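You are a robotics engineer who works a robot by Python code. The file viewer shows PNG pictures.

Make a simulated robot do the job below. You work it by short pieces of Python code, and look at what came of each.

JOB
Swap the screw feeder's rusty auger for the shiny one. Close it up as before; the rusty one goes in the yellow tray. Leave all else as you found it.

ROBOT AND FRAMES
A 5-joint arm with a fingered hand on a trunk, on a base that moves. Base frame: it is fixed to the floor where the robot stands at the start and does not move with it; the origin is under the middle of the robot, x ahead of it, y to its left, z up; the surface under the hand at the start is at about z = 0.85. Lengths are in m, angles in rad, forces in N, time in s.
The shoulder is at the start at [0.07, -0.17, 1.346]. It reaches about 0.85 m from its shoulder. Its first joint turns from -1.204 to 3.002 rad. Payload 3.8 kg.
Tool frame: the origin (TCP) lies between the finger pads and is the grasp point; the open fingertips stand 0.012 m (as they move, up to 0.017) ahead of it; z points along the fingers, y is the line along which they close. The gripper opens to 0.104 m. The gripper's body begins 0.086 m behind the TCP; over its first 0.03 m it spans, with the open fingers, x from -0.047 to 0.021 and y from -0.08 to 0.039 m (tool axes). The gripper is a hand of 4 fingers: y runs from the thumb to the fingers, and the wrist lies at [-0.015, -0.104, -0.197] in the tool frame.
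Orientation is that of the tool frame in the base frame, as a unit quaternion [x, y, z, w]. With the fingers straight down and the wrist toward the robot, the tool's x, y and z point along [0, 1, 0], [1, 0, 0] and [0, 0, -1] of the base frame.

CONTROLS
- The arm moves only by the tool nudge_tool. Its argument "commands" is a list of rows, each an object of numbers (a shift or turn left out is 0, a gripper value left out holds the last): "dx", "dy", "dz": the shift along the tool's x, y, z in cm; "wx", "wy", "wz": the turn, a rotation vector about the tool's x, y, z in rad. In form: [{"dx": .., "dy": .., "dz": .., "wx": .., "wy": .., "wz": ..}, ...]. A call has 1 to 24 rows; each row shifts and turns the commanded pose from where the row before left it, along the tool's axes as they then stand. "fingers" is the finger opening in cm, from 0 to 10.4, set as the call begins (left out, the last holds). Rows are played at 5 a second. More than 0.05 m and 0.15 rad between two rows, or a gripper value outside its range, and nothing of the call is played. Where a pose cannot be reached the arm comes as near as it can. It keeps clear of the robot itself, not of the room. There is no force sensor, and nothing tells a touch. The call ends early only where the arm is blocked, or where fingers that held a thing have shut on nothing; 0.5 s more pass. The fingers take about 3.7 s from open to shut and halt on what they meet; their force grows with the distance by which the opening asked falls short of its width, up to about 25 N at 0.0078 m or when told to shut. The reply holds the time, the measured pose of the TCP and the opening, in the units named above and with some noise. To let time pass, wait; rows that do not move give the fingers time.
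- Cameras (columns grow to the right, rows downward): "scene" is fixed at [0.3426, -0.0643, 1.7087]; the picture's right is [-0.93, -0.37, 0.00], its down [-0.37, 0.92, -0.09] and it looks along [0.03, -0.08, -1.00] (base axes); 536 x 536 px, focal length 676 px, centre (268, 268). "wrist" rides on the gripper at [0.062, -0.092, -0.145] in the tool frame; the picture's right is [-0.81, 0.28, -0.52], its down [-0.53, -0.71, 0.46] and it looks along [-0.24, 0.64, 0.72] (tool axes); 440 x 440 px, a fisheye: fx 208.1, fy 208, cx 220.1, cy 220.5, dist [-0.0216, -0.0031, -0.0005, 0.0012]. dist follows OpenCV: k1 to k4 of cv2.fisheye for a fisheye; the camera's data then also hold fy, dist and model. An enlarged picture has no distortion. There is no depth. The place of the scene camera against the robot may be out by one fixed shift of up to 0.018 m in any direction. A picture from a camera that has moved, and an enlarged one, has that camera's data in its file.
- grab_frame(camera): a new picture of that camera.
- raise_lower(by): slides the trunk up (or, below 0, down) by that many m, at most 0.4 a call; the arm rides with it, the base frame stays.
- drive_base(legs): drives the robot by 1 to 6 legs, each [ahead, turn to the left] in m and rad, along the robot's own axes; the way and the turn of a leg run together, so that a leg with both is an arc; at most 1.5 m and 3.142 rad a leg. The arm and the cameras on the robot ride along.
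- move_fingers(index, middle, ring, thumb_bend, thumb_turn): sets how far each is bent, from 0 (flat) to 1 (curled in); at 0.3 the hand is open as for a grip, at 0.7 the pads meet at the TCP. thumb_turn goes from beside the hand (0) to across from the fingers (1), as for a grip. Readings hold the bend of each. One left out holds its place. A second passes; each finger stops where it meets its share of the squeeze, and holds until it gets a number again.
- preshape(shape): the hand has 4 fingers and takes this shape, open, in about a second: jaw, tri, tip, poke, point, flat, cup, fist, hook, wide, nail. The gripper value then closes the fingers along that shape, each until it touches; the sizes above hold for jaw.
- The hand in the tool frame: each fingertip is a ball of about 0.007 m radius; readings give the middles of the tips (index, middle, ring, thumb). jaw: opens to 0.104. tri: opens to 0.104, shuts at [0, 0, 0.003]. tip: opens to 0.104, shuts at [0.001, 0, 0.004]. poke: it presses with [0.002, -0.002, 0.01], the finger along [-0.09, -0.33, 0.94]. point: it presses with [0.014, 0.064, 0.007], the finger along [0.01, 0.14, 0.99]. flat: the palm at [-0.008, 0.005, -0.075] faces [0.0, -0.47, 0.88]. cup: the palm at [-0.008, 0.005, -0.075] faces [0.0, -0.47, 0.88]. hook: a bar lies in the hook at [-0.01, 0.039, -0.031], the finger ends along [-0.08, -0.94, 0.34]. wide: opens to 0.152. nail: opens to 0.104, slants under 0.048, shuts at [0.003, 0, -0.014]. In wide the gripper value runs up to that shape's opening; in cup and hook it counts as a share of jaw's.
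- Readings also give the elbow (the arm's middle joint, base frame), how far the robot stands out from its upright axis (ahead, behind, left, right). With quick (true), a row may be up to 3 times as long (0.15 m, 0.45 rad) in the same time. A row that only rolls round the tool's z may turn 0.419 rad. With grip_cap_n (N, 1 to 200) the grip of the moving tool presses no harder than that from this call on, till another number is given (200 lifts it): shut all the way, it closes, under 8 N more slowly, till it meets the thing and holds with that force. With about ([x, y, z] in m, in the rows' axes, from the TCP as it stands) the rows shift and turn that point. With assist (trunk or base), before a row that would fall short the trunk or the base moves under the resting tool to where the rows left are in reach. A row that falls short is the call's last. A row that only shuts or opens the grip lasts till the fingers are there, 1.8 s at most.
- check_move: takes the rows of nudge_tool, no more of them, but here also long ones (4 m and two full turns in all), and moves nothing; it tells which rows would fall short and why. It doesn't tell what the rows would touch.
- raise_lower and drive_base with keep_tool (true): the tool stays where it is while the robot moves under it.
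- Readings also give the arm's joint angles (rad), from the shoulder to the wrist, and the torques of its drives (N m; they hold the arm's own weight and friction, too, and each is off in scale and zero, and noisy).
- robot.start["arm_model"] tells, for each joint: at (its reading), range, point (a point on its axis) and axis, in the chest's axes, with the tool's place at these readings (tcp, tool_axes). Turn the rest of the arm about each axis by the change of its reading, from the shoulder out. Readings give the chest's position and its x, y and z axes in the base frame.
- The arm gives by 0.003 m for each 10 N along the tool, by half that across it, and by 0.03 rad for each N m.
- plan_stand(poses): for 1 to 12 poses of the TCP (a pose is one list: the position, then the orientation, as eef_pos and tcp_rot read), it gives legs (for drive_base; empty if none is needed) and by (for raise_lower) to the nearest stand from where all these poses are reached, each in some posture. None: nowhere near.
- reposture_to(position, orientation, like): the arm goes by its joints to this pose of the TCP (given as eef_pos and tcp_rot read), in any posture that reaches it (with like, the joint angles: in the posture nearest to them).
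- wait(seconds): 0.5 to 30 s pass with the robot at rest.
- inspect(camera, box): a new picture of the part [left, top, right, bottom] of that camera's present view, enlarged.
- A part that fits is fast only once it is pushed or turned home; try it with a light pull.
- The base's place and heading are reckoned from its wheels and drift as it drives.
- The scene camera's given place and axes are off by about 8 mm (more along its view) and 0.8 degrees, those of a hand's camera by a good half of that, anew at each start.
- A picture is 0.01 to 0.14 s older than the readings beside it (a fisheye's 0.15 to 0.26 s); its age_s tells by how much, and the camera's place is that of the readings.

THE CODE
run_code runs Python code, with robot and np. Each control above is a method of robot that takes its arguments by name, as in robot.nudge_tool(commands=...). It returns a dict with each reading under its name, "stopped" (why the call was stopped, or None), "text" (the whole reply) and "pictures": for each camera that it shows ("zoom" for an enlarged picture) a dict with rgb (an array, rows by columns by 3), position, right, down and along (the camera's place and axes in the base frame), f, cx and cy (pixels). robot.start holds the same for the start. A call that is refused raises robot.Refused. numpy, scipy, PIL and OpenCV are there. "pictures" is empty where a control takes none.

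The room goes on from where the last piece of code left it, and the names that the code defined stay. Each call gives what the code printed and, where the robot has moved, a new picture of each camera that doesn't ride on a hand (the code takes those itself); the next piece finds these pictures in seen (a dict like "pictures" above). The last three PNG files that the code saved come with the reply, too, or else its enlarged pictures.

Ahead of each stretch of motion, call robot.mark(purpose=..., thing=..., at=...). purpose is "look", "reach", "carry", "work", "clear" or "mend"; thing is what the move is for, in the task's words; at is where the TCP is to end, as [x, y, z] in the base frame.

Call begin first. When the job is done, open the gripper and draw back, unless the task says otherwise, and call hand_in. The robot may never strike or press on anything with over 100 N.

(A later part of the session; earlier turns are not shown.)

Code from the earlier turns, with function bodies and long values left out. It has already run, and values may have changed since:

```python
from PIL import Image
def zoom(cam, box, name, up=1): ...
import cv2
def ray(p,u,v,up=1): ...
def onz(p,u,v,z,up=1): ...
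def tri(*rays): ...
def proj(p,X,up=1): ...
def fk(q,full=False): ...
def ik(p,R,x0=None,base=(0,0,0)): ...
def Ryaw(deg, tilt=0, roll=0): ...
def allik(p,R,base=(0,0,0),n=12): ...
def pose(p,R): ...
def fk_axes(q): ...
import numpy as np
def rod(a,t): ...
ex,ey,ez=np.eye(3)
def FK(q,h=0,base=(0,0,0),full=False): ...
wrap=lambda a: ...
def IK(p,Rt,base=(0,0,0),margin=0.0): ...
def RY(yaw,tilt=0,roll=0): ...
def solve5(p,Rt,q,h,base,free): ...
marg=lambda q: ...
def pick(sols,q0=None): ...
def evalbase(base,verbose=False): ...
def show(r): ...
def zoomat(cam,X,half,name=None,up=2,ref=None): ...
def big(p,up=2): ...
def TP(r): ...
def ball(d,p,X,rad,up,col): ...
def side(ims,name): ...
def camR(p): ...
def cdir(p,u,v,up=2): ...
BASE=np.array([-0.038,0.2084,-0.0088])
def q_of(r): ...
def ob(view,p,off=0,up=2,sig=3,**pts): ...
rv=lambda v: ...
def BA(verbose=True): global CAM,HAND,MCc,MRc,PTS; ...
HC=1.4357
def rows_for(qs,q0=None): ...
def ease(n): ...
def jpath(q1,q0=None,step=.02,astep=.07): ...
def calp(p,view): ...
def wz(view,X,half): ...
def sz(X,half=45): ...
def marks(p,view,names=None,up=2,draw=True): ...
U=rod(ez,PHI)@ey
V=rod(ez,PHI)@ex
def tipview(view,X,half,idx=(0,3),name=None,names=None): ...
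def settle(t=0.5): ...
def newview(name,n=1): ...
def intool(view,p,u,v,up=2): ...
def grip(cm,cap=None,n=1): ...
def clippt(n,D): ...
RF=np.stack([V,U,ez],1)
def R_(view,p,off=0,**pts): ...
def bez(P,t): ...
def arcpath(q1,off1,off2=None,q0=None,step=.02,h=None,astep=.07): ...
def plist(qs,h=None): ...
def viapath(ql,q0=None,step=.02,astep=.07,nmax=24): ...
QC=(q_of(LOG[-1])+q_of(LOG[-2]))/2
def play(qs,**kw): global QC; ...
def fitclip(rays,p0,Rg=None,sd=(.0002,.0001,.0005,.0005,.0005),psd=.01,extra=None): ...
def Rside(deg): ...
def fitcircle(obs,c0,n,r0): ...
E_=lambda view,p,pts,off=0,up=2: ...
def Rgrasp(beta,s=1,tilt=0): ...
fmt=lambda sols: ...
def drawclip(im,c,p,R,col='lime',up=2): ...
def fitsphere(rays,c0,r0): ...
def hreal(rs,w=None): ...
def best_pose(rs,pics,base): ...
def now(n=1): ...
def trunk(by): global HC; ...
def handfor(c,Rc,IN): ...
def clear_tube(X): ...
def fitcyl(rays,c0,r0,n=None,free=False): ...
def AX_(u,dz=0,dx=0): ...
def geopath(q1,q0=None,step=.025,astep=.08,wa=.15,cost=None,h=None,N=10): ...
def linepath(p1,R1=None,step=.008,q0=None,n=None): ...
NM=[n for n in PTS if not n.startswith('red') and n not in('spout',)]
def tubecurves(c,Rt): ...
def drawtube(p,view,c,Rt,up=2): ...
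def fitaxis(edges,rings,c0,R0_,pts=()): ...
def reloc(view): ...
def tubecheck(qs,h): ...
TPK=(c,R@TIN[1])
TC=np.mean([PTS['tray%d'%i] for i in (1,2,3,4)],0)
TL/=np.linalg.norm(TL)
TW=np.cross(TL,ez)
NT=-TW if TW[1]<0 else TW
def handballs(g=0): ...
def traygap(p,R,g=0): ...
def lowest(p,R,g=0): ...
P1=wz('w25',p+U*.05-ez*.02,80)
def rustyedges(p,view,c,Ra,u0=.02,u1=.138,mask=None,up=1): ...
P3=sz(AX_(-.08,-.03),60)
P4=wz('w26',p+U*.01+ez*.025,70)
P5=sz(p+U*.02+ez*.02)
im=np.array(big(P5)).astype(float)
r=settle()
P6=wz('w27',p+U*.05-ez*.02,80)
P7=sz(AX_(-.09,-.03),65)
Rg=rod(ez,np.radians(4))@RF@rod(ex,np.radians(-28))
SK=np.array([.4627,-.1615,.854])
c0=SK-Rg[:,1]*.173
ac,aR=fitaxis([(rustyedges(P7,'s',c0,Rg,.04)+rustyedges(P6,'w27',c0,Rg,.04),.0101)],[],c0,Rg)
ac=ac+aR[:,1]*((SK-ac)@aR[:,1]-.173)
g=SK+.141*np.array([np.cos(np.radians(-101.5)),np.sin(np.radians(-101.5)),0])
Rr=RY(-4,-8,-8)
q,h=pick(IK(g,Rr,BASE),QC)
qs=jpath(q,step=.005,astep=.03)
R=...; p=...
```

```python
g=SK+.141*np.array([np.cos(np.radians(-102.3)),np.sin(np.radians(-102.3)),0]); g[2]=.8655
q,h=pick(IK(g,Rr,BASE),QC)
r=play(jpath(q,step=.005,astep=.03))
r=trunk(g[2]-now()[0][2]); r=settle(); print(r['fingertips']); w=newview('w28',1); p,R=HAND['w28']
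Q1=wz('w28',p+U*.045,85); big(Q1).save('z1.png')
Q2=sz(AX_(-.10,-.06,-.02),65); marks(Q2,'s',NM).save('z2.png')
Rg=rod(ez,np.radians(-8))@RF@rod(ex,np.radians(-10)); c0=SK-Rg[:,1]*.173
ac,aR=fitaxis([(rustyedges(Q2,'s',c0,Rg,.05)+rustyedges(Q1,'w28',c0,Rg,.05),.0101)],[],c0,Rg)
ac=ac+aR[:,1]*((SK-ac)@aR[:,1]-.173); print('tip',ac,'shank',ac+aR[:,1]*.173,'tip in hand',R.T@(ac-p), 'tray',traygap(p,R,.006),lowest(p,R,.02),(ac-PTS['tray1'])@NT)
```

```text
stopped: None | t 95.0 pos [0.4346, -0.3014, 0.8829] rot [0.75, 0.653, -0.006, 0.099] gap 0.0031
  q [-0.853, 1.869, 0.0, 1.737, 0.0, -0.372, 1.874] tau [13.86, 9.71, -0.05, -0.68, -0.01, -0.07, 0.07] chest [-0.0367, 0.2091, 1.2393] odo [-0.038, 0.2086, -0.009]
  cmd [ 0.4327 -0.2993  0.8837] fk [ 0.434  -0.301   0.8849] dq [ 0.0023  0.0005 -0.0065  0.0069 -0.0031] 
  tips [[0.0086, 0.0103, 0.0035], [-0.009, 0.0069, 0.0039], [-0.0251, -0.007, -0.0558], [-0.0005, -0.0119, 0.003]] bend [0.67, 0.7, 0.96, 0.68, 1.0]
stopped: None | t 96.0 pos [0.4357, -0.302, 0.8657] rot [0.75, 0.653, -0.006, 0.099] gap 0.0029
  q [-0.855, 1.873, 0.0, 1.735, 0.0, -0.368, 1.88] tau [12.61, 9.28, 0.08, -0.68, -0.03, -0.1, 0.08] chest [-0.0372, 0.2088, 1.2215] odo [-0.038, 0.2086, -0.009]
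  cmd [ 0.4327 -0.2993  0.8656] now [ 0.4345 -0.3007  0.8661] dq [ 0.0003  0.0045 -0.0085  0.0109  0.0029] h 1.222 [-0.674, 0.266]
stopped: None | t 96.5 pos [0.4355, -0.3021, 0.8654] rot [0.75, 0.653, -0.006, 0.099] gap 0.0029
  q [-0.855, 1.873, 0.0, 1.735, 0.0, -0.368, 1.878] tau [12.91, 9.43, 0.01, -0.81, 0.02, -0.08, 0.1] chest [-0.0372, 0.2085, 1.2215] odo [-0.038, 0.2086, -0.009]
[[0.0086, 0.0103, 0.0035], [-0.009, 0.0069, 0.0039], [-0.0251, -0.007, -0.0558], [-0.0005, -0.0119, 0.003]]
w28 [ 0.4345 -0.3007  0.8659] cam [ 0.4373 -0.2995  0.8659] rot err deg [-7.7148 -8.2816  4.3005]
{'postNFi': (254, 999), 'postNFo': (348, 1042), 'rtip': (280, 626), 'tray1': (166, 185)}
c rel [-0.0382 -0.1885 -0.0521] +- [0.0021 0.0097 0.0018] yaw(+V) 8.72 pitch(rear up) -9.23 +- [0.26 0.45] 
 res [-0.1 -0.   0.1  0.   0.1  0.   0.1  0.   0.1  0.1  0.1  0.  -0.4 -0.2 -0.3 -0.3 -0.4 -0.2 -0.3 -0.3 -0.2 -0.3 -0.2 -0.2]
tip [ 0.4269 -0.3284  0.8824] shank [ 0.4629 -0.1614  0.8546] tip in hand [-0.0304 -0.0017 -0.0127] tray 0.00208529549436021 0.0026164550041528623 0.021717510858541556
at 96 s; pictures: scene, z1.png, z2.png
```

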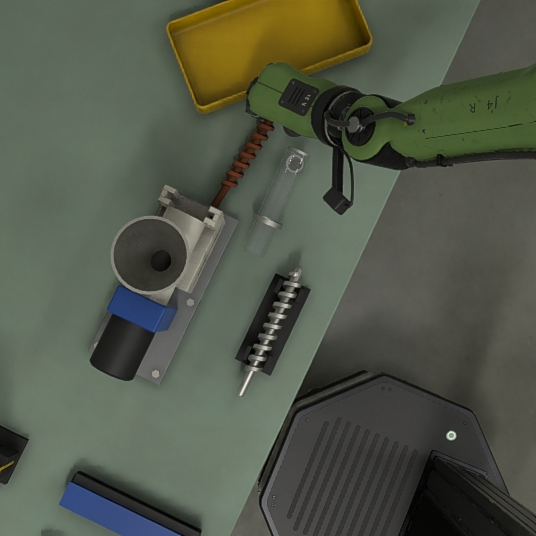

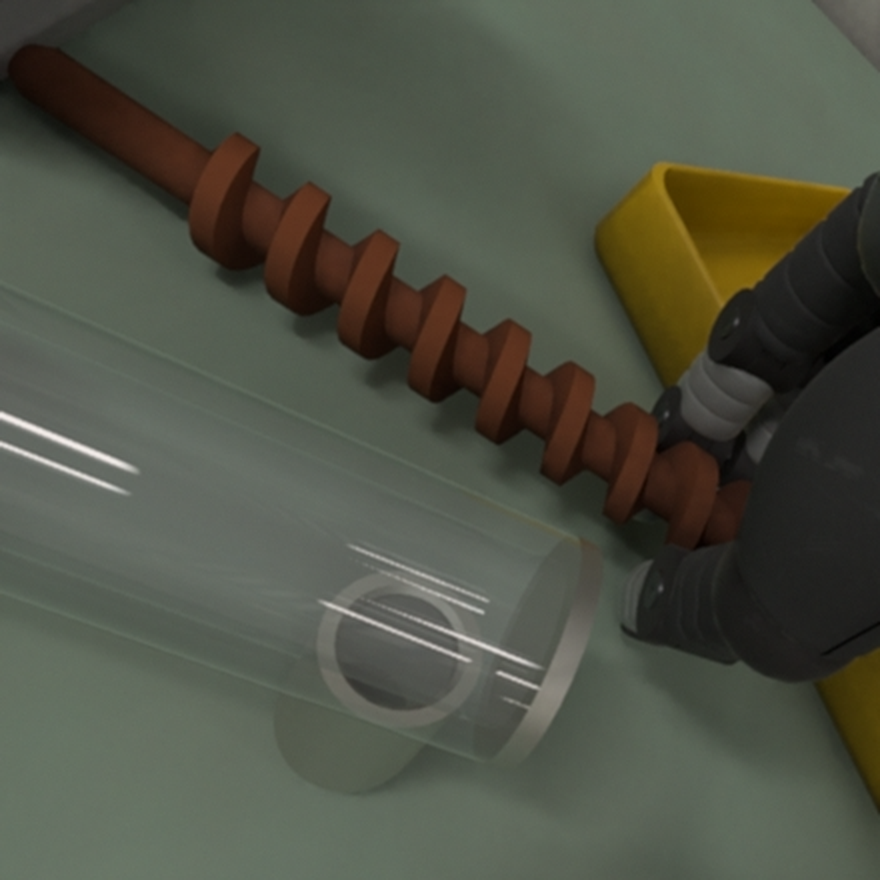

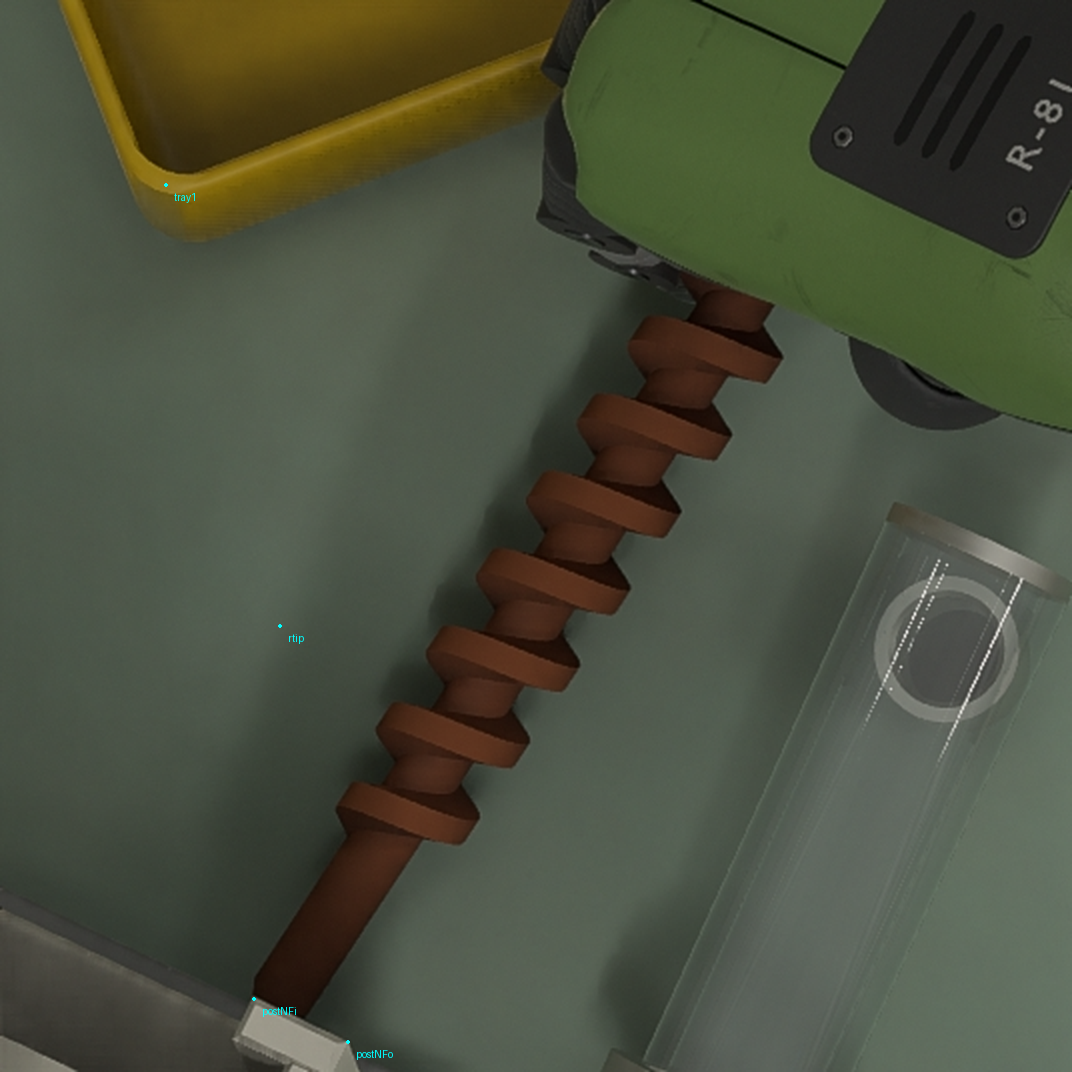

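```python
ad=aR[:,1].copy(); ad[2]=0; ad/=np.linalg.norm(ad)
pc=FK(QC,HC,BASE)[0]
qs=linepath(pc+ad*.012,RY(-5,0,-6),n=4); plist(qs)
r=play(qs+[qs[-1]]*2,fingers=2.5)
r=settle(); print(r['fingertips']); w=newview('w29',1); p,R=HAND['w29']
Q3=wz('w29',p+U*.04,85); big(Q3).save('z1.png')
Q4=sz(AX_(-.10,-.06,-.02),65); marks(Q4,'s',NM).save('z2.png')
Rg=rod(ez,np.radians(-8))@RF; c0=SK-Rg[:,1]*.173; c0[2]=.86
ac,aR=fitaxis([(rustyedges(Q4,'s',c0,Rg,.066)+rustyedges(Q3,'w29',c0,Rg,.066),.0101)],[],c0,Rg)
ac=ac+aR[:,1]*((SK-ac)@aR[:,1]-.173); print('tip',ac,'shank',ac+aR[:,1]*.173,'tip in hand',R.T@(ac-p))
```

```text
[ 0.4332 -0.297   0.8656] [-7.6 -7.9  4.6] 0.29
[ 0.4339 -0.2934  0.8656] [-7.3 -7.3  4.6] 0.29
[ 0.4347 -0.2898  0.8656] [-7.1 -6.7  4.6] 0.29
[ 0.4352 -0.2875  0.8656] [-6.9 -6.3  4.6] 0.28
stopped: None | t 97.9 pos [0.4373, -0.2901, 0.8662] rot [0.751, 0.655, 0.0, 0.082] gap 0.0261
  q [-0.867, 1.901, 0.0, 1.747, 0.0, -0.358, 1.929] tau [12.28, 9.63, 0.16, -1.46, -0.01, -0.2, 0.09] chest [-0.0372, 0.2088, 1.2215] odo [-0.038, 0.2086, -0.009]
  cmd [ 0.4352 -0.2875  0.8656] fk [ 0.4363 -0.2889  0.8666] dq [ 0.0016  0.0007 -0.0045  0.004  -0.0038] 
  tips [[0.0093, 0.0193, 0.0043], [-0.0097, 0.0205, 0.0048], [-0.0243, -0.0066, -0.0547], [-0.0006, -0.0209, 0.0033]] bend [0.6, 0.6, 0.95, 0.6, 1.0]
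stopped: None | t 98.4 pos [0.4372, -0.2902, 0.8662] rot [0.751, 0.655, -0.001, 0.083] gap 0.0263
  q [-0.867, 1.901, 0.0, 1.747, 0.0, -0.358, 1.929] tau [12.7, 9.46, 0.21, -1.15, -0.01, -0.21, 0.06] chest [-0.0373, 0.2088, 1.2215] odo [-0.038, 0.2086, -0.009]
[[0.0093, 0.0193, 0.0043], [-0.0097, 0.0205, 0.0048], [-0.0243, -0.0066, -0.0547], [-0.0006, -0.0209, 0.0033]]
w29 [ 0.4363 -0.2889  0.8658] cam [ 0.4383 -0.2886  0.8652] rot err deg [-6.9971 -6.4793  4.4393]
{'postNFi': (254, 999), 'postNFo': (348, 1042), 'rtip': (280, 626), 'tray1': (166, 185)}
c rel [-0.0385 -0.1908 -0.0754] +- [0.0022 0.0098 0.0012] yaw(+V) 8.70 pitch(rear up) 0.32 +- [0.34 0.68] 
 res [ 0.1 -0.   0.1  0.1  0.  -0.   0.   0.   0.1  0.1 -0.3 -0.4 -0.5 -0.2 -0.3 -0.4 -0.3 -0.2 -0.2 -0.1]
tip [ 0.4264 -0.3307  0.8591] shank [ 0.4628 -0.1616  0.8601] tip in hand [-0.0418 -0.0051  0.0107]
at 98 s; pictures: scene, z1.png, z2.png
```

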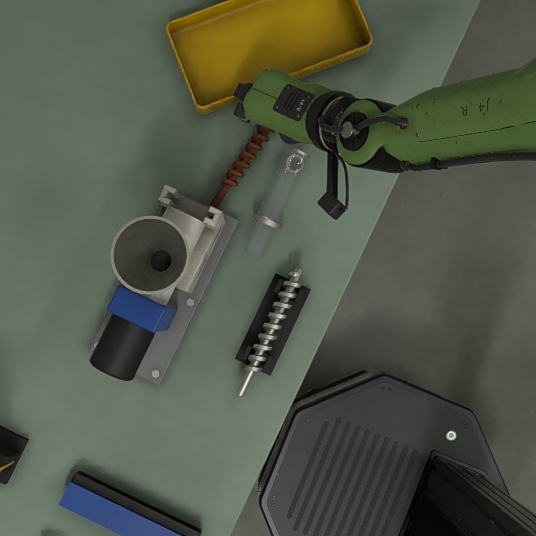

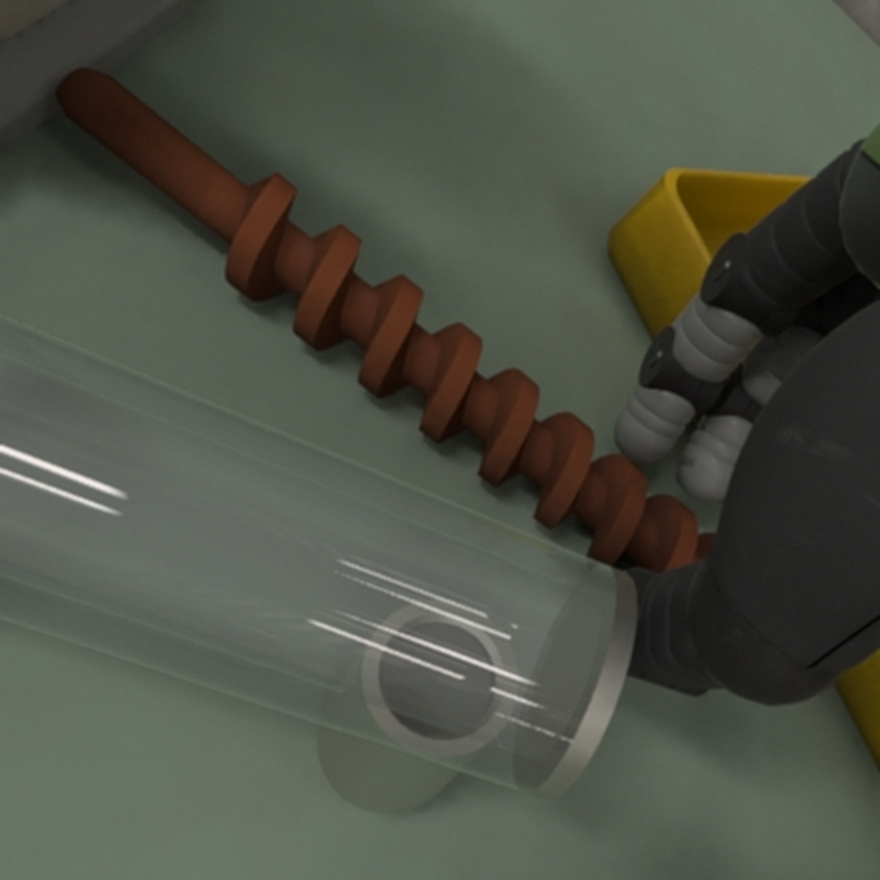

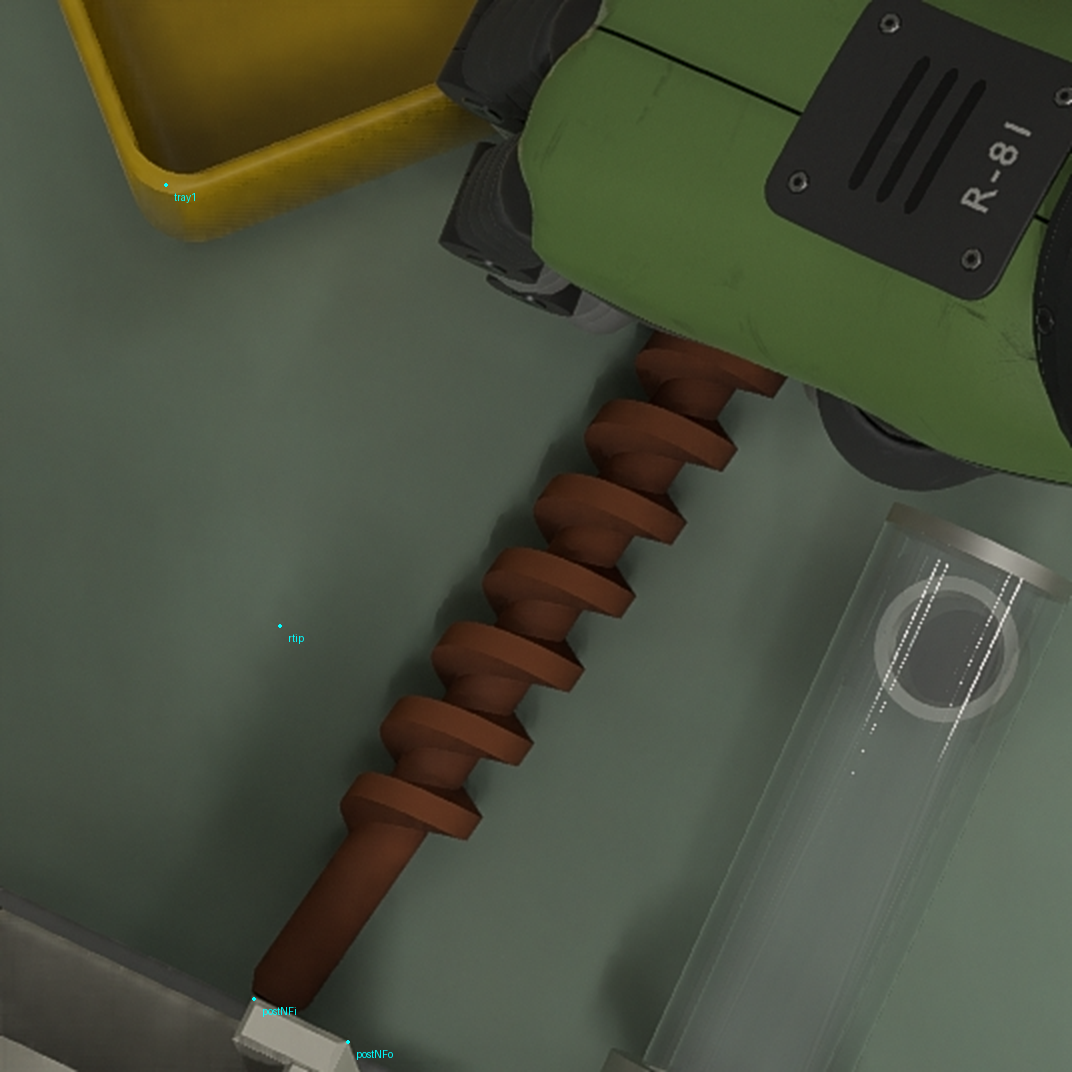

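```python
ad=aR[:,1].copy(); ad[2]=0; ad/=np.linalg.norm(ad); ac[2]=.860
yaw=-np.degrees(np.arctan2(ad@V,ad@U))
TPK=(TPK[0]+V*.0004,rod(ez,np.radians(.5))@TPK[1])
def tubegap(p,R,g=0):
    o=[]
    for t,rad in handballs(g):
        d=TPK[1].T@(p+R@t-TPK[0]); o.append(np.hypot(max(0,np.hypot(d[0],d[2])-.015),max(0,-.0915-d[1]))-rad)
    return min(o)
Rr=RY(yaw,7,0); g=ac+ad*.081-Rr[:,2]*.0035+Rr[:,1]*.0012
q,h=pick(IK(g,Rr,BASE),QC); up=h-HC+.006; print(g,up,tubegap(g,Rr,.026),traygap(g,Rr,.026),lowest(g,Rr,.026))
qs=jpath(q,step=.008,astep=.04)
for a in qs:
    p,R=FK(a,HC+up,BASE); lat=[(p+R@t-ac)@np.cross(ad,ez) for t in ((.009,.02,.004),(0,-.021,.003))]
    print(p,round(traygap(p,R,.026),4),round(tubegap(p,R,.026),4),round(lowest(p,R,.026),4),np.round(lat,4))
```

```text
[ 0.445  -0.2518  0.8633] 0.04561078213614688 0.003204657897849128 0.009050008150890219 -0.0001580338126047076
[ 0.4357 -0.2865  0.9088] 0.0255 0.0166 0.0458 [ 0.0196 -0.0206]
[ 0.4367 -0.2844  0.9048] 0.0229 0.0135 0.0423 [ 0.0201 -0.0203]
[ 0.4381 -0.2808  0.8995] 0.019 0.0093 0.0378 [ 0.0207 -0.0198]
[ 0.4398 -0.2757  0.8932] 0.0146 0.0044 0.0317 [ 0.0212 -0.0194]
[ 0.4416 -0.2694  0.8863] 0.0126 0.0011 0.0242 [ 0.0215 -0.0191]
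[ 0.4431 -0.2626  0.8794] 0.0143 0.0013 0.0167 [ 0.0215 -0.0191]
[ 0.4443 -0.2562  0.8734] 0.0117 0.002 0.0102 [ 0.0213 -0.0193]
[ 0.445  -0.2518  0.8693] 0.0109 0.0027 0.0058 [ 0.021  -0.0196]
at 98 s; pictures: none, as the robot has not moved
```

```python
Rr=RY(yaw,5.5,0); g=ac+ad*.081-Rr[:,2]*.004+Rr[:,1]*.0008
q,h=pick(IK(g,Rr,BASE),QC); up=h-HC+.004
pm,Rm=FK((QC+q)/2,HC+up,BASE); qv,_=pick(IK(pm+ex*.003,Rm,BASE),QC)
qs=viapath([qv,q],step=.008,astep=.04)
gaps=[(traygap(*FK(a,HC+up,BASE),.026),tubegap(*FK(a,HC+up,BASE),.026)) for a in qs]; print(np.array(gaps).T)
assert np.min(gaps)>.001
robot.mark(purpose='mend',thing='rusty auger, gripped at its balance point',at=list(map(float,g)))
r=trunk(up); r=play(qs); r=trunk(g[2]-now()[0][2]); r=settle(); w=newview('w30',1); p,R=HAND['w30']; print('err',p-g)
Q5=tipview('w30',p+ad*.02,70,idx=(0,1,3),name='z1.png',names=NM)
Q6=sz(AX_(-.08,-.06,-.04),65); drawtube(Q6,'s',*TPK).save('z2.png')
```

```text
[[0.0207 0.0174 0.0128 0.0112 0.0139 0.0118 0.0116]
 [0.0126 0.0091 0.0048 0.0024 0.0021 0.0019 0.0019]]
stopped: None | t 99.5 pos [0.4389, -0.2892, 0.9046] rot [0.751, 0.655, 0.0, 0.082] gap 0.0263
  q [-0.867, 1.902, 0.0, 1.747, 0.0, -0.358, 1.929] tau [12.8, 9.4, -0.1, -1.27, -0.04, -0.19, 0.05] chest [-0.0379, 0.2071, 1.2612] odo [-0.038, 0.2086, -0.009]
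  cmd [ 0.4352 -0.2875  0.9046] now [ 0.4365 -0.2889  0.9053] dq [ 0.0016  0.0017 -0.0045  0.004  -0.0038] h 1.261 [-0.713, 0.227]
stopped: None | t 101.4 pos [0.4466, -0.2534, 0.8684] rot [0.778, 0.626, -0.029, -0.036] gap 0.0263
  q [-1.107, 2.211, 0.0, 1.62, 0.0, -0.183, 2.391] tau [18.25, 5.14, -0.26, -1.88, -0.02, -0.3, 0.03] chest [-0.038, 0.2072, 1.2612] odo [-0.038, 0.2086, -0.009]
  cmd [ 0.4446 -0.2517  0.8679] fk [ 0.4452 -0.2527  0.8688] dq [ 0.0028 -0.0027 -0.0005 -0.0011 -0.0008] 
  tips [[0.0093, 0.0193, 0.0043], [-0.0097, 0.0205, 0.0048], [-0.0243, -0.0066, -0.0547], [-0.0006, -0.0209, 0.0033]] bend [0.6, 0.6, 0.95, 0.6, 1.0]
stopped: None | t 102.0 pos [0.4467, -0.253, 0.8635] rot [0.777, 0.628, -0.029, -0.035] gap 0.0263
  q [-1.107, 2.211, 0.0, 1.62, 0.0, -0.183, 2.391] tau [18.49, 5.21, -0.12, -2.06, -0.05, -0.26, 0.05] chest [-0.0369, 0.2085, 1.2563] odo [-0.038, 0.2086, -0.009]
  cmd [ 0.4446 -0.2517  0.8631] now [ 0.4452 -0.2527  0.8638] dq [ 0.0028 -0.0027 -0.0005 -0.0011 -0.0008] h 1.2562 [-0.708, 0.232]
stopped: None | t 102.5 pos [0.4467, -0.253, 0.8638] rot [0.777, 0.628, -0.029, -0.035] gap 0.0263
  q [-1.107, 2.211, 0.0, 1.62, 0.0, -0.183, 2.391] tau [17.52, 5.39, 0.12, -2.11, 0.0, -0.26, 0.08] chest [-0.0369, 0.2086, 1.2565] odo [-0.038, 0.2086, -0.009]
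w30 [ 0.4452 -0.2527  0.8642] cam [ 0.4478 -0.2521  0.8645] rot err deg [5.2781 0.4272 8.8225]
err [ 0.0006 -0.001   0.0003]
{'tray1': (766, 77)}
tips [[ 0.465  -0.2475  0.8582]
 [ 0.4627 -0.2665  0.8575]
 [ 0.4245 -0.2488  0.8629]]
at 103 s; pictures: scene, z1.png, z2.png
```

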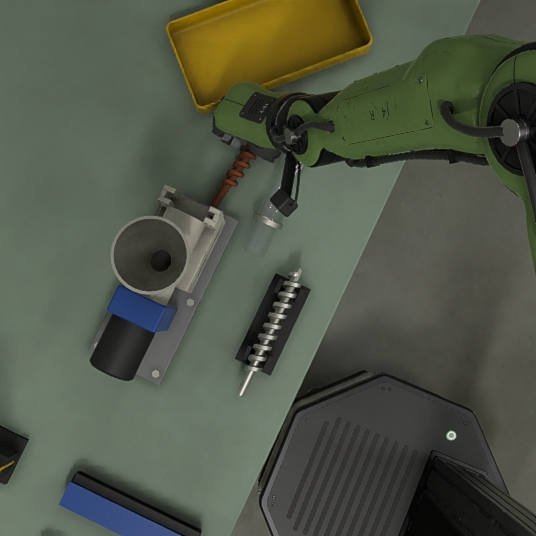

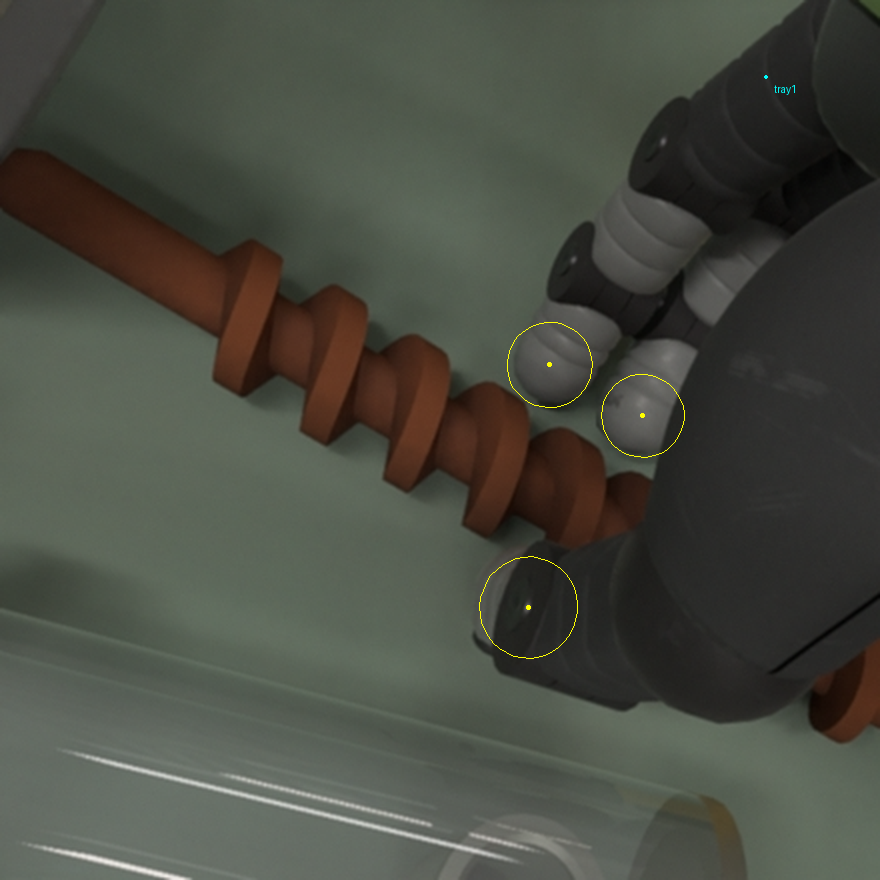

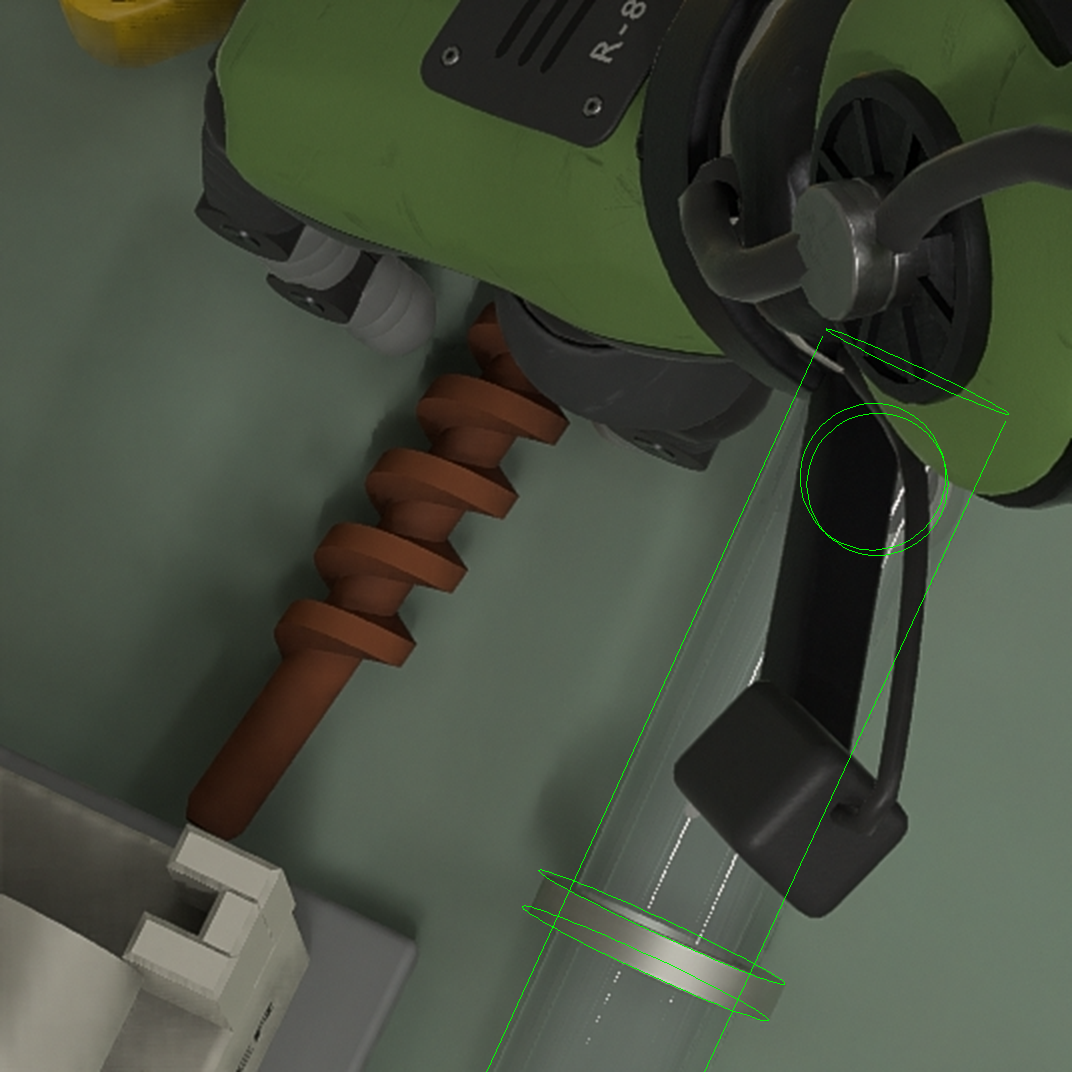

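```python
r=grip(0,15)
r=trunk(.015); r=settle(1.0); print(r['fingertips']); w=newview('w31',1); p,R=HAND['w31']
Q7=tipview('w31',p+ad*.01,80,idx=(0,1,3),name='z1.png',names=NM)
Q8=sz(AX_(-.07,-.06,-.02),50); big(Q8).save('z2.png')
c0=ac+ez*.015
c1,R1=fitaxis([(rustyedges(Q8,'s',c0,aR,.094,.14)+rustyedges(Q7,'w31',c0,aR,.094,.14),.0101),(rustyedges(Q8,'s',c0,aR,.15,.168)+rustyedges(Q7,'w31',c0,aR,.15,.168),.0047)],[],c0+ad*.08,aR)
print('in hand',R.T@(c1-p),R.T@R1[:,1])
```

```text
stopped: None | t 103.8 pos [0.4466, -0.253, 0.8637] rot [0.777, 0.628, -0.029, -0.035] gap 0.017
  q [-1.107, 2.211, 0.0, 1.62, 0.0, -0.183, 2.389] tau [18.38, 5.38, 0.2, -2.23, -0.02, -0.36, 0.06] chest [-0.0368, 0.2087, 1.2565] odo [-0.038, 0.2086, -0.009]
  tips [[0.0084, 0.0147, 0.0038], [-0.0083, 0.0143, 0.0042], [-0.0245, -0.0063, -0.0598], [0.0001, -0.0159, 0.0022]] bend [0.65, 0.65, 0.98, 0.63, 1.0]
stopped: None | t 104.6 pos [0.4468, -0.2511, 0.8799] rot [0.777, 0.628, -0.029, -0.035] gap 0.0168
  q [-1.107, 2.211, 0.0, 1.621, 0.0, -0.185, 2.389] tau [18.24, 5.93, -0.16, -2.05, -0.01, -0.42, 0.09] chest [-0.0367, 0.2077, 1.2712] odo [-0.038, 0.2086, -0.009]
  cmd [ 0.4446 -0.2517  0.8781] now [ 0.4452 -0.2527  0.8794] dq [ 0.0028 -0.0027  0.0005 -0.0031 -0.0028] h 1.2712 [-0.723, 0.217]
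stopped: None | t 105.6 pos [0.4465, -0.2512, 0.8783] rot [0.777, 0.628, -0.029, -0.035] gap 0.0168
  q [-1.107, 2.211, 0.0, 1.621, 0.0, -0.183, 2.391] tau [19.19, 6.24, 0.04, -2.38, -0.02, -0.34, 0.02] chest [-0.0364, 0.2073, 1.2707] odo [-0.038, 0.2086, -0.009]
[[0.0084, 0.0147, 0.0038], [-0.0083, 0.0143, 0.0042], [-0.0251, -0.0046, -0.0647], [0.0001, -0.0159, 0.0022]]
w31 [ 0.445  -0.2523  0.8785] cam [ 0.4482 -0.2523  0.8787] rot err deg [5.3174 0.4626 8.8003]
{'rtip': (412, 28), 'tray1': (625, 125), 'tray4': (863, 35)}
tips [[ 0.4607 -0.2471  0.8733]
 [ 0.4567 -0.2634  0.873 ]
 [ 0.4293 -0.2488  0.8778]]
c rel [-0.0237 -0.1121 -0.0637] +- [0.0021 0.0098 0.001 ] yaw(+V) 8.32 pitch(rear up) 0.56 +- [0.46 1.21] 
 res [ 0.2  0.2  0.2  0.2  0.1  0.2  0.1  0.   0.1  0.   0.1  0.1  0.1  0.1 -0.  -0. ]
in hand [-0.0005  0.0018  0.0075] [ 0.9999 -0.0093 -0.008 ]
at 106 s; pictures: scene, z1.png, z2.png
```

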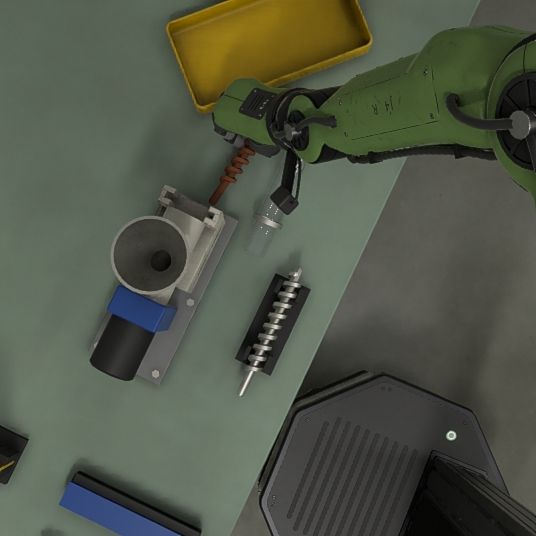

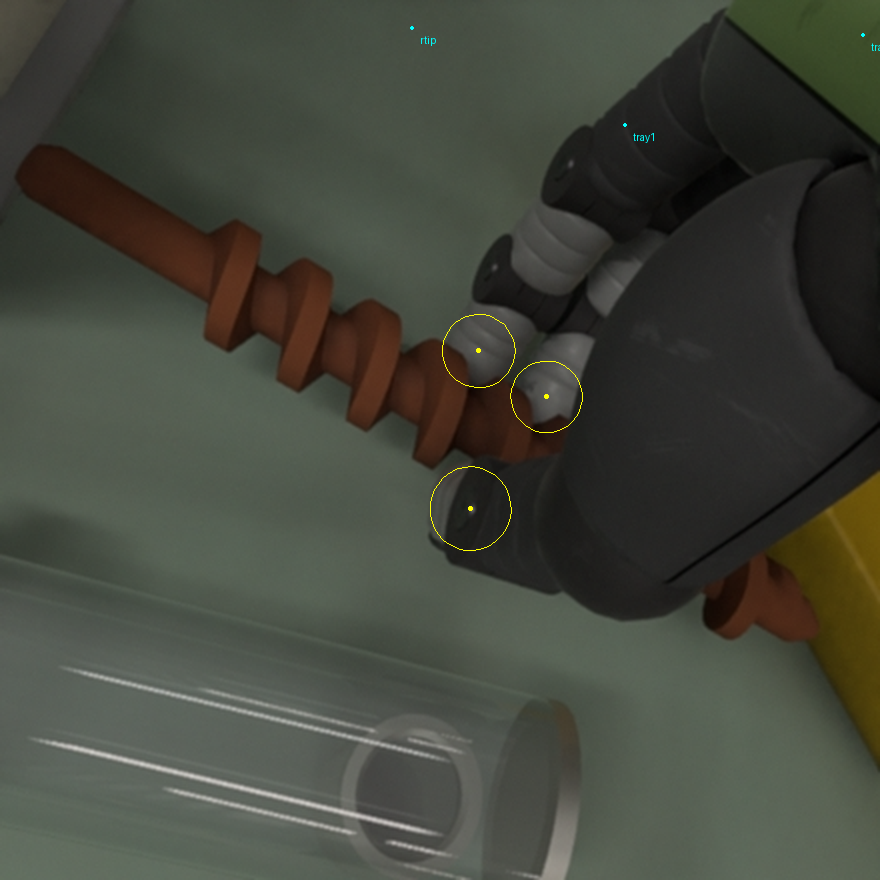

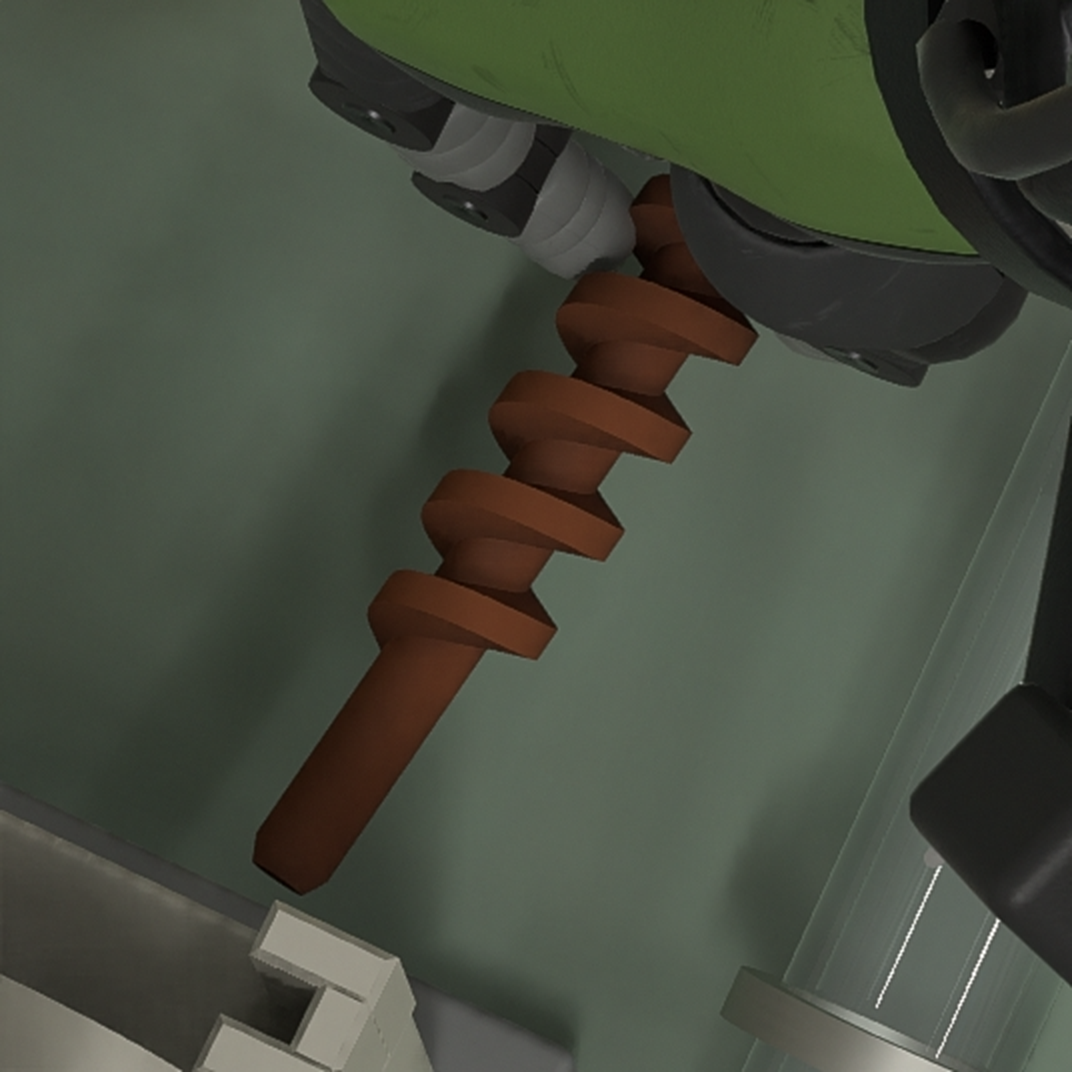

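```python
for a,b in (((242,396),(229,351)),((252,240),(238,220)),((487,537),(432,467))):
    d1=MRc@cdir(Q5,*a); d2=MRc@cdir(Q7,*b); print('shift mm in tool',(d2-d1)*170)
AIN=(np.array([-.081,0,.004]),None)
for sh in (0,.008,.016):
  for yw,tl in ((-43,-5),(-43,-10),(-38,-5),(-38,-10),(-33,0),(-33,-5),(-33,-8),(-28,0),(-28,-5)):
    g=TC+TL*(sh-.0055); g[2]=.867
    s_=[a for a in IK(g,RY(yw,tl),BASE,.02) if a[0][0]<-.3]
    if s_: print(sh,yw,tl,fmt(s_))
```

```text
shift mm in tool [-0.3746  1.7342 -0.9632]
shift mm in tool [-0.4571  1.6777 -1.1727]
shift mm in tool [ 0.2166  1.9099 -0.9648]
at 106 s; pictures: none, as the robot has not moved
```

```python
def traygap2(X,rad):
    d=X-TC; a=abs(d@TL)-.1175; b=abs(d@TW)-.0555
    dist=np.hypot(max(a,0),max(b,0)) if (a>0 or b>0) else min(-a,-b)
    return np.hypot(dist,max(0,X[2]-.882))-.002-rad
def aug_pts(p,R): return [(p+R@[x,0,.004],.0105 if -.07<x<.06 else .005) for x in np.linspace(-.079,.089,15)]
best=[]
for sh in (-.015,-.0075,0):
 for sw in (-.005,0,.005):
  for yw in (-38,-33,-28,-23,-18):
   for tl in (-4,-8,-12,-16,-20):
    g=TC+TL*(sh-.0055)+TW*sw; g[2]=.868; Rr=RY(yw,tl)
    s_=[a for a in IK(g,Rr,BASE,.04) if a[0][0]<-.3]
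    if s_:
        hg=min(traygap2(g+Rr@t,rad) for t,rad in handballs(.026)); ag=min(traygap2(*x) for x in aug_pts(g,Rr))
        best.append((round(min(hg,ag),4),sh,sw,yw,tl,round(hg,4),round(ag,4),round(lowest(g,Rr,.026),4),fmt(s_)))
best.sort(reverse=True)
for b in best[:14]: print(*b)
```

```text
0.0117 0 0 -18 -16 0.0117 0.0118 0.0014 [([-0.76, 1.84, 1.47, -0.2, 2.07], 1.166)]
0.0117 -0.0075 0 -18 -16 0.0117 0.0118 0.0014 [([-0.75, 1.81, 1.46, -0.18, 2.05], 1.17)]
0.0117 -0.015 0 -18 -16 0.0117 0.0118 0.0014 [([-0.74, 1.79, 1.45, -0.17, 2.02], 1.173)]
0.0115 0 0 -18 -12 0.012 0.0115 0.0028 [([-0.85, 1.92, 1.41, -0.13, 2.18], 1.176)]
0.0115 0 0 -23 -8 0.0115 0.0185 0.0043 [([-1.0, 2.03, 1.37, -0.15, 2.38], 1.201)]
0.0115 -0.0075 0 -18 -12 0.012 0.0115 0.0028 [([-0.84, 1.89, 1.41, -0.12, 2.15], 1.179)]
0.0115 -0.0075 0 -23 -8 0.0115 0.0185 0.0043 [([-0.99, 2.01, 1.36, -0.14, 2.36], 1.202)]
0.0115 -0.015 0 -18 -12 0.012 0.0115 0.0028 [([-0.84, 1.87, 1.4, -0.11, 2.13], 1.182)]
0.0115 -0.015 0 -23 -8 0.0115 0.016 0.0043 [([-0.98, 1.98, 1.36, -0.13, 2.34], 1.203)]
0.0113 0 0 -18 -8 0.0126 0.0113 0.0043 [([-0.94, 1.99, 1.35, -0.06, 2.27], 1.187)]
0.0113 -0.0075 0 -18 -8 0.0126 0.0113 0.0043 [([-0.93, 1.97, 1.35, -0.05, 2.24], 1.189)]
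0.0113 -0.015 0 -18 -8 0.0126 0.0113 0.0043 [([-0.92, 1.95, 1.34, -0.04, 2.22], 1.191)]
0.0109 0 0 -23 -12 0.0109 0.0187 0.0028 [([-0.91, 1.96, 1.44, -0.23, 2.29], 1.187)]
0.0109 -0.0075 0 -23 -12 0.0109 0.0187 0.0028 [([-0.9, 1.94, 1.43, -0.22, 2.27], 1.189)]
at 106 s; pictures: none, as the robot has not moved
```

```python
g=TC-TL*.0055; g[2]=.867; Rr=RY(-23,-8)
q,h=pick(IK(g,Rr,BASE),QC); up=.038
qs=geopath(q,step=.014,astep=.04,h=HC+up)
gaps=[]
for a in qs:
    p,R=FK(a,HC+up,BASE); gaps.append((p[2],min(traygap2(*x) for x in aug_pts(p,R)),tubegap(p,R,.018)))
print(np.array(gaps).T); assert np.array(gaps)[:,1:].min()>.008
robot.mark(purpose='carry',thing='rusty auger, into the yellow tray',at=list(map(float,g)))
r=trunk(up); r=play(qs); assert r['finger_gap']>.013
r=trunk(g[2]-now()[0][2]); r=settle(); w=newview('w32',1); p,R=HAND['w32']; print('err',p-g)
big(w).save('z1.png')
```

```text
[[0.9186 0.9222 0.9269 0.9323 0.9384 0.9448 0.9514 0.9579 0.964  0.9693 0.9736 0.9766]
 [0.0268 0.0266 0.0287 0.0338 0.0399 0.0463 0.053  0.0595 0.0665 0.0741 0.0808 0.0836]
 [0.027  0.0302 0.0366 0.0465 0.0591 0.0733 0.0874 0.1014 0.1146 0.1261 0.1354 0.1417]]
stopped: None | t 106.7 pos [0.4465, -0.2537, 0.9171] rot [0.777, 0.628, -0.029, -0.036] gap 0.0168
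  q [-1.107, 2.211, 0.0, 1.62, 0.0, -0.183, 2.391] tau [19.02, 6.56, -0.14, -2.28, -0.02, -0.26, 0.09] chest [-0.0367, 0.2081, 1.3084] odo [-0.038, 0.2086, -0.009]
  cmd [ 0.4446 -0.2517  0.9161] now [ 0.4452 -0.2527  0.9167] dq [ 0.0028 -0.0027 -0.0005 -0.0011 -0.0008] h 1.3092 [-0.761, 0.179]
stopped: None | t 109.6 pos [0.4752, -0.3928, 0.9765] rot [0.848, 0.526, 0.037, 0.06] gap 0.0167
  q [-0.997, 2.03, 0.0, 1.363, 0.0, -0.145, 2.384] tau [16.35, 9.48, -0.06, -3.81, 0.0, -0.42, 0.12] chest [-0.037, 0.2081, 1.3081] odo [-0.038, 0.2086, -0.009]
  cmd [ 0.4719 -0.3911  0.9766] fk [ 0.4736 -0.3921  0.9788] dq [ 0.0022  0.002  -0.0049  0.0042 -0.0009] 
  tips [[0.0091, 0.0143, 0.0044], [-0.0083, 0.0143, 0.0042], [-0.0249, -0.0039, -0.0654], [0.0001, -0.0159, 0.0022]] bend [0.65, 0.65, 1.0, 0.63, 1.0]
stopped: None | t 111.4 pos [0.4763, -0.3913, 0.8681] rot [0.848, 0.526, 0.036, 0.06] gap 0.0167
  q [-1.002, 2.035, 0.0, 1.361, 0.0, -0.145, 2.391] tau [15.09, 8.97, 0.08, -3.26, -0.02, -0.41, 0.11] chest [-0.0362, 0.2096, 1.2006] odo [-0.038, 0.2086, -0.009]
  cmd [ 0.4719 -0.3911  0.8665] now [ 0.4742 -0.3918  0.8689] dq [-0.0028  0.007  -0.0069  0.0042  0.0061] h 1.1991 [-0.651, 0.289]
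stopped: None | t 111.9 pos [0.4762, -0.3913, 0.8681] rot [0.848, 0.526, 0.036, 0.06] gap 0.0167
  q [-1.004, 2.035, 0.0, 1.36, 0.0, -0.145, 2.393] tau [15.1, 8.92, -0.07, -2.96, -0.03, -0.35, 0.1] chest [-0.0366, 0.2096, 1.2006] odo [-0.038, 0.2086, -0.009]
w32 [ 0.4737 -0.3922  0.8686] cam [ 0.4761 -0.3913  0.8686] rot err deg [-7.8769 -1.7045 23.0504]
err [ 0.0018 -0.0011  0.0016]
at 112 s; pictures: scene, z1.png
```

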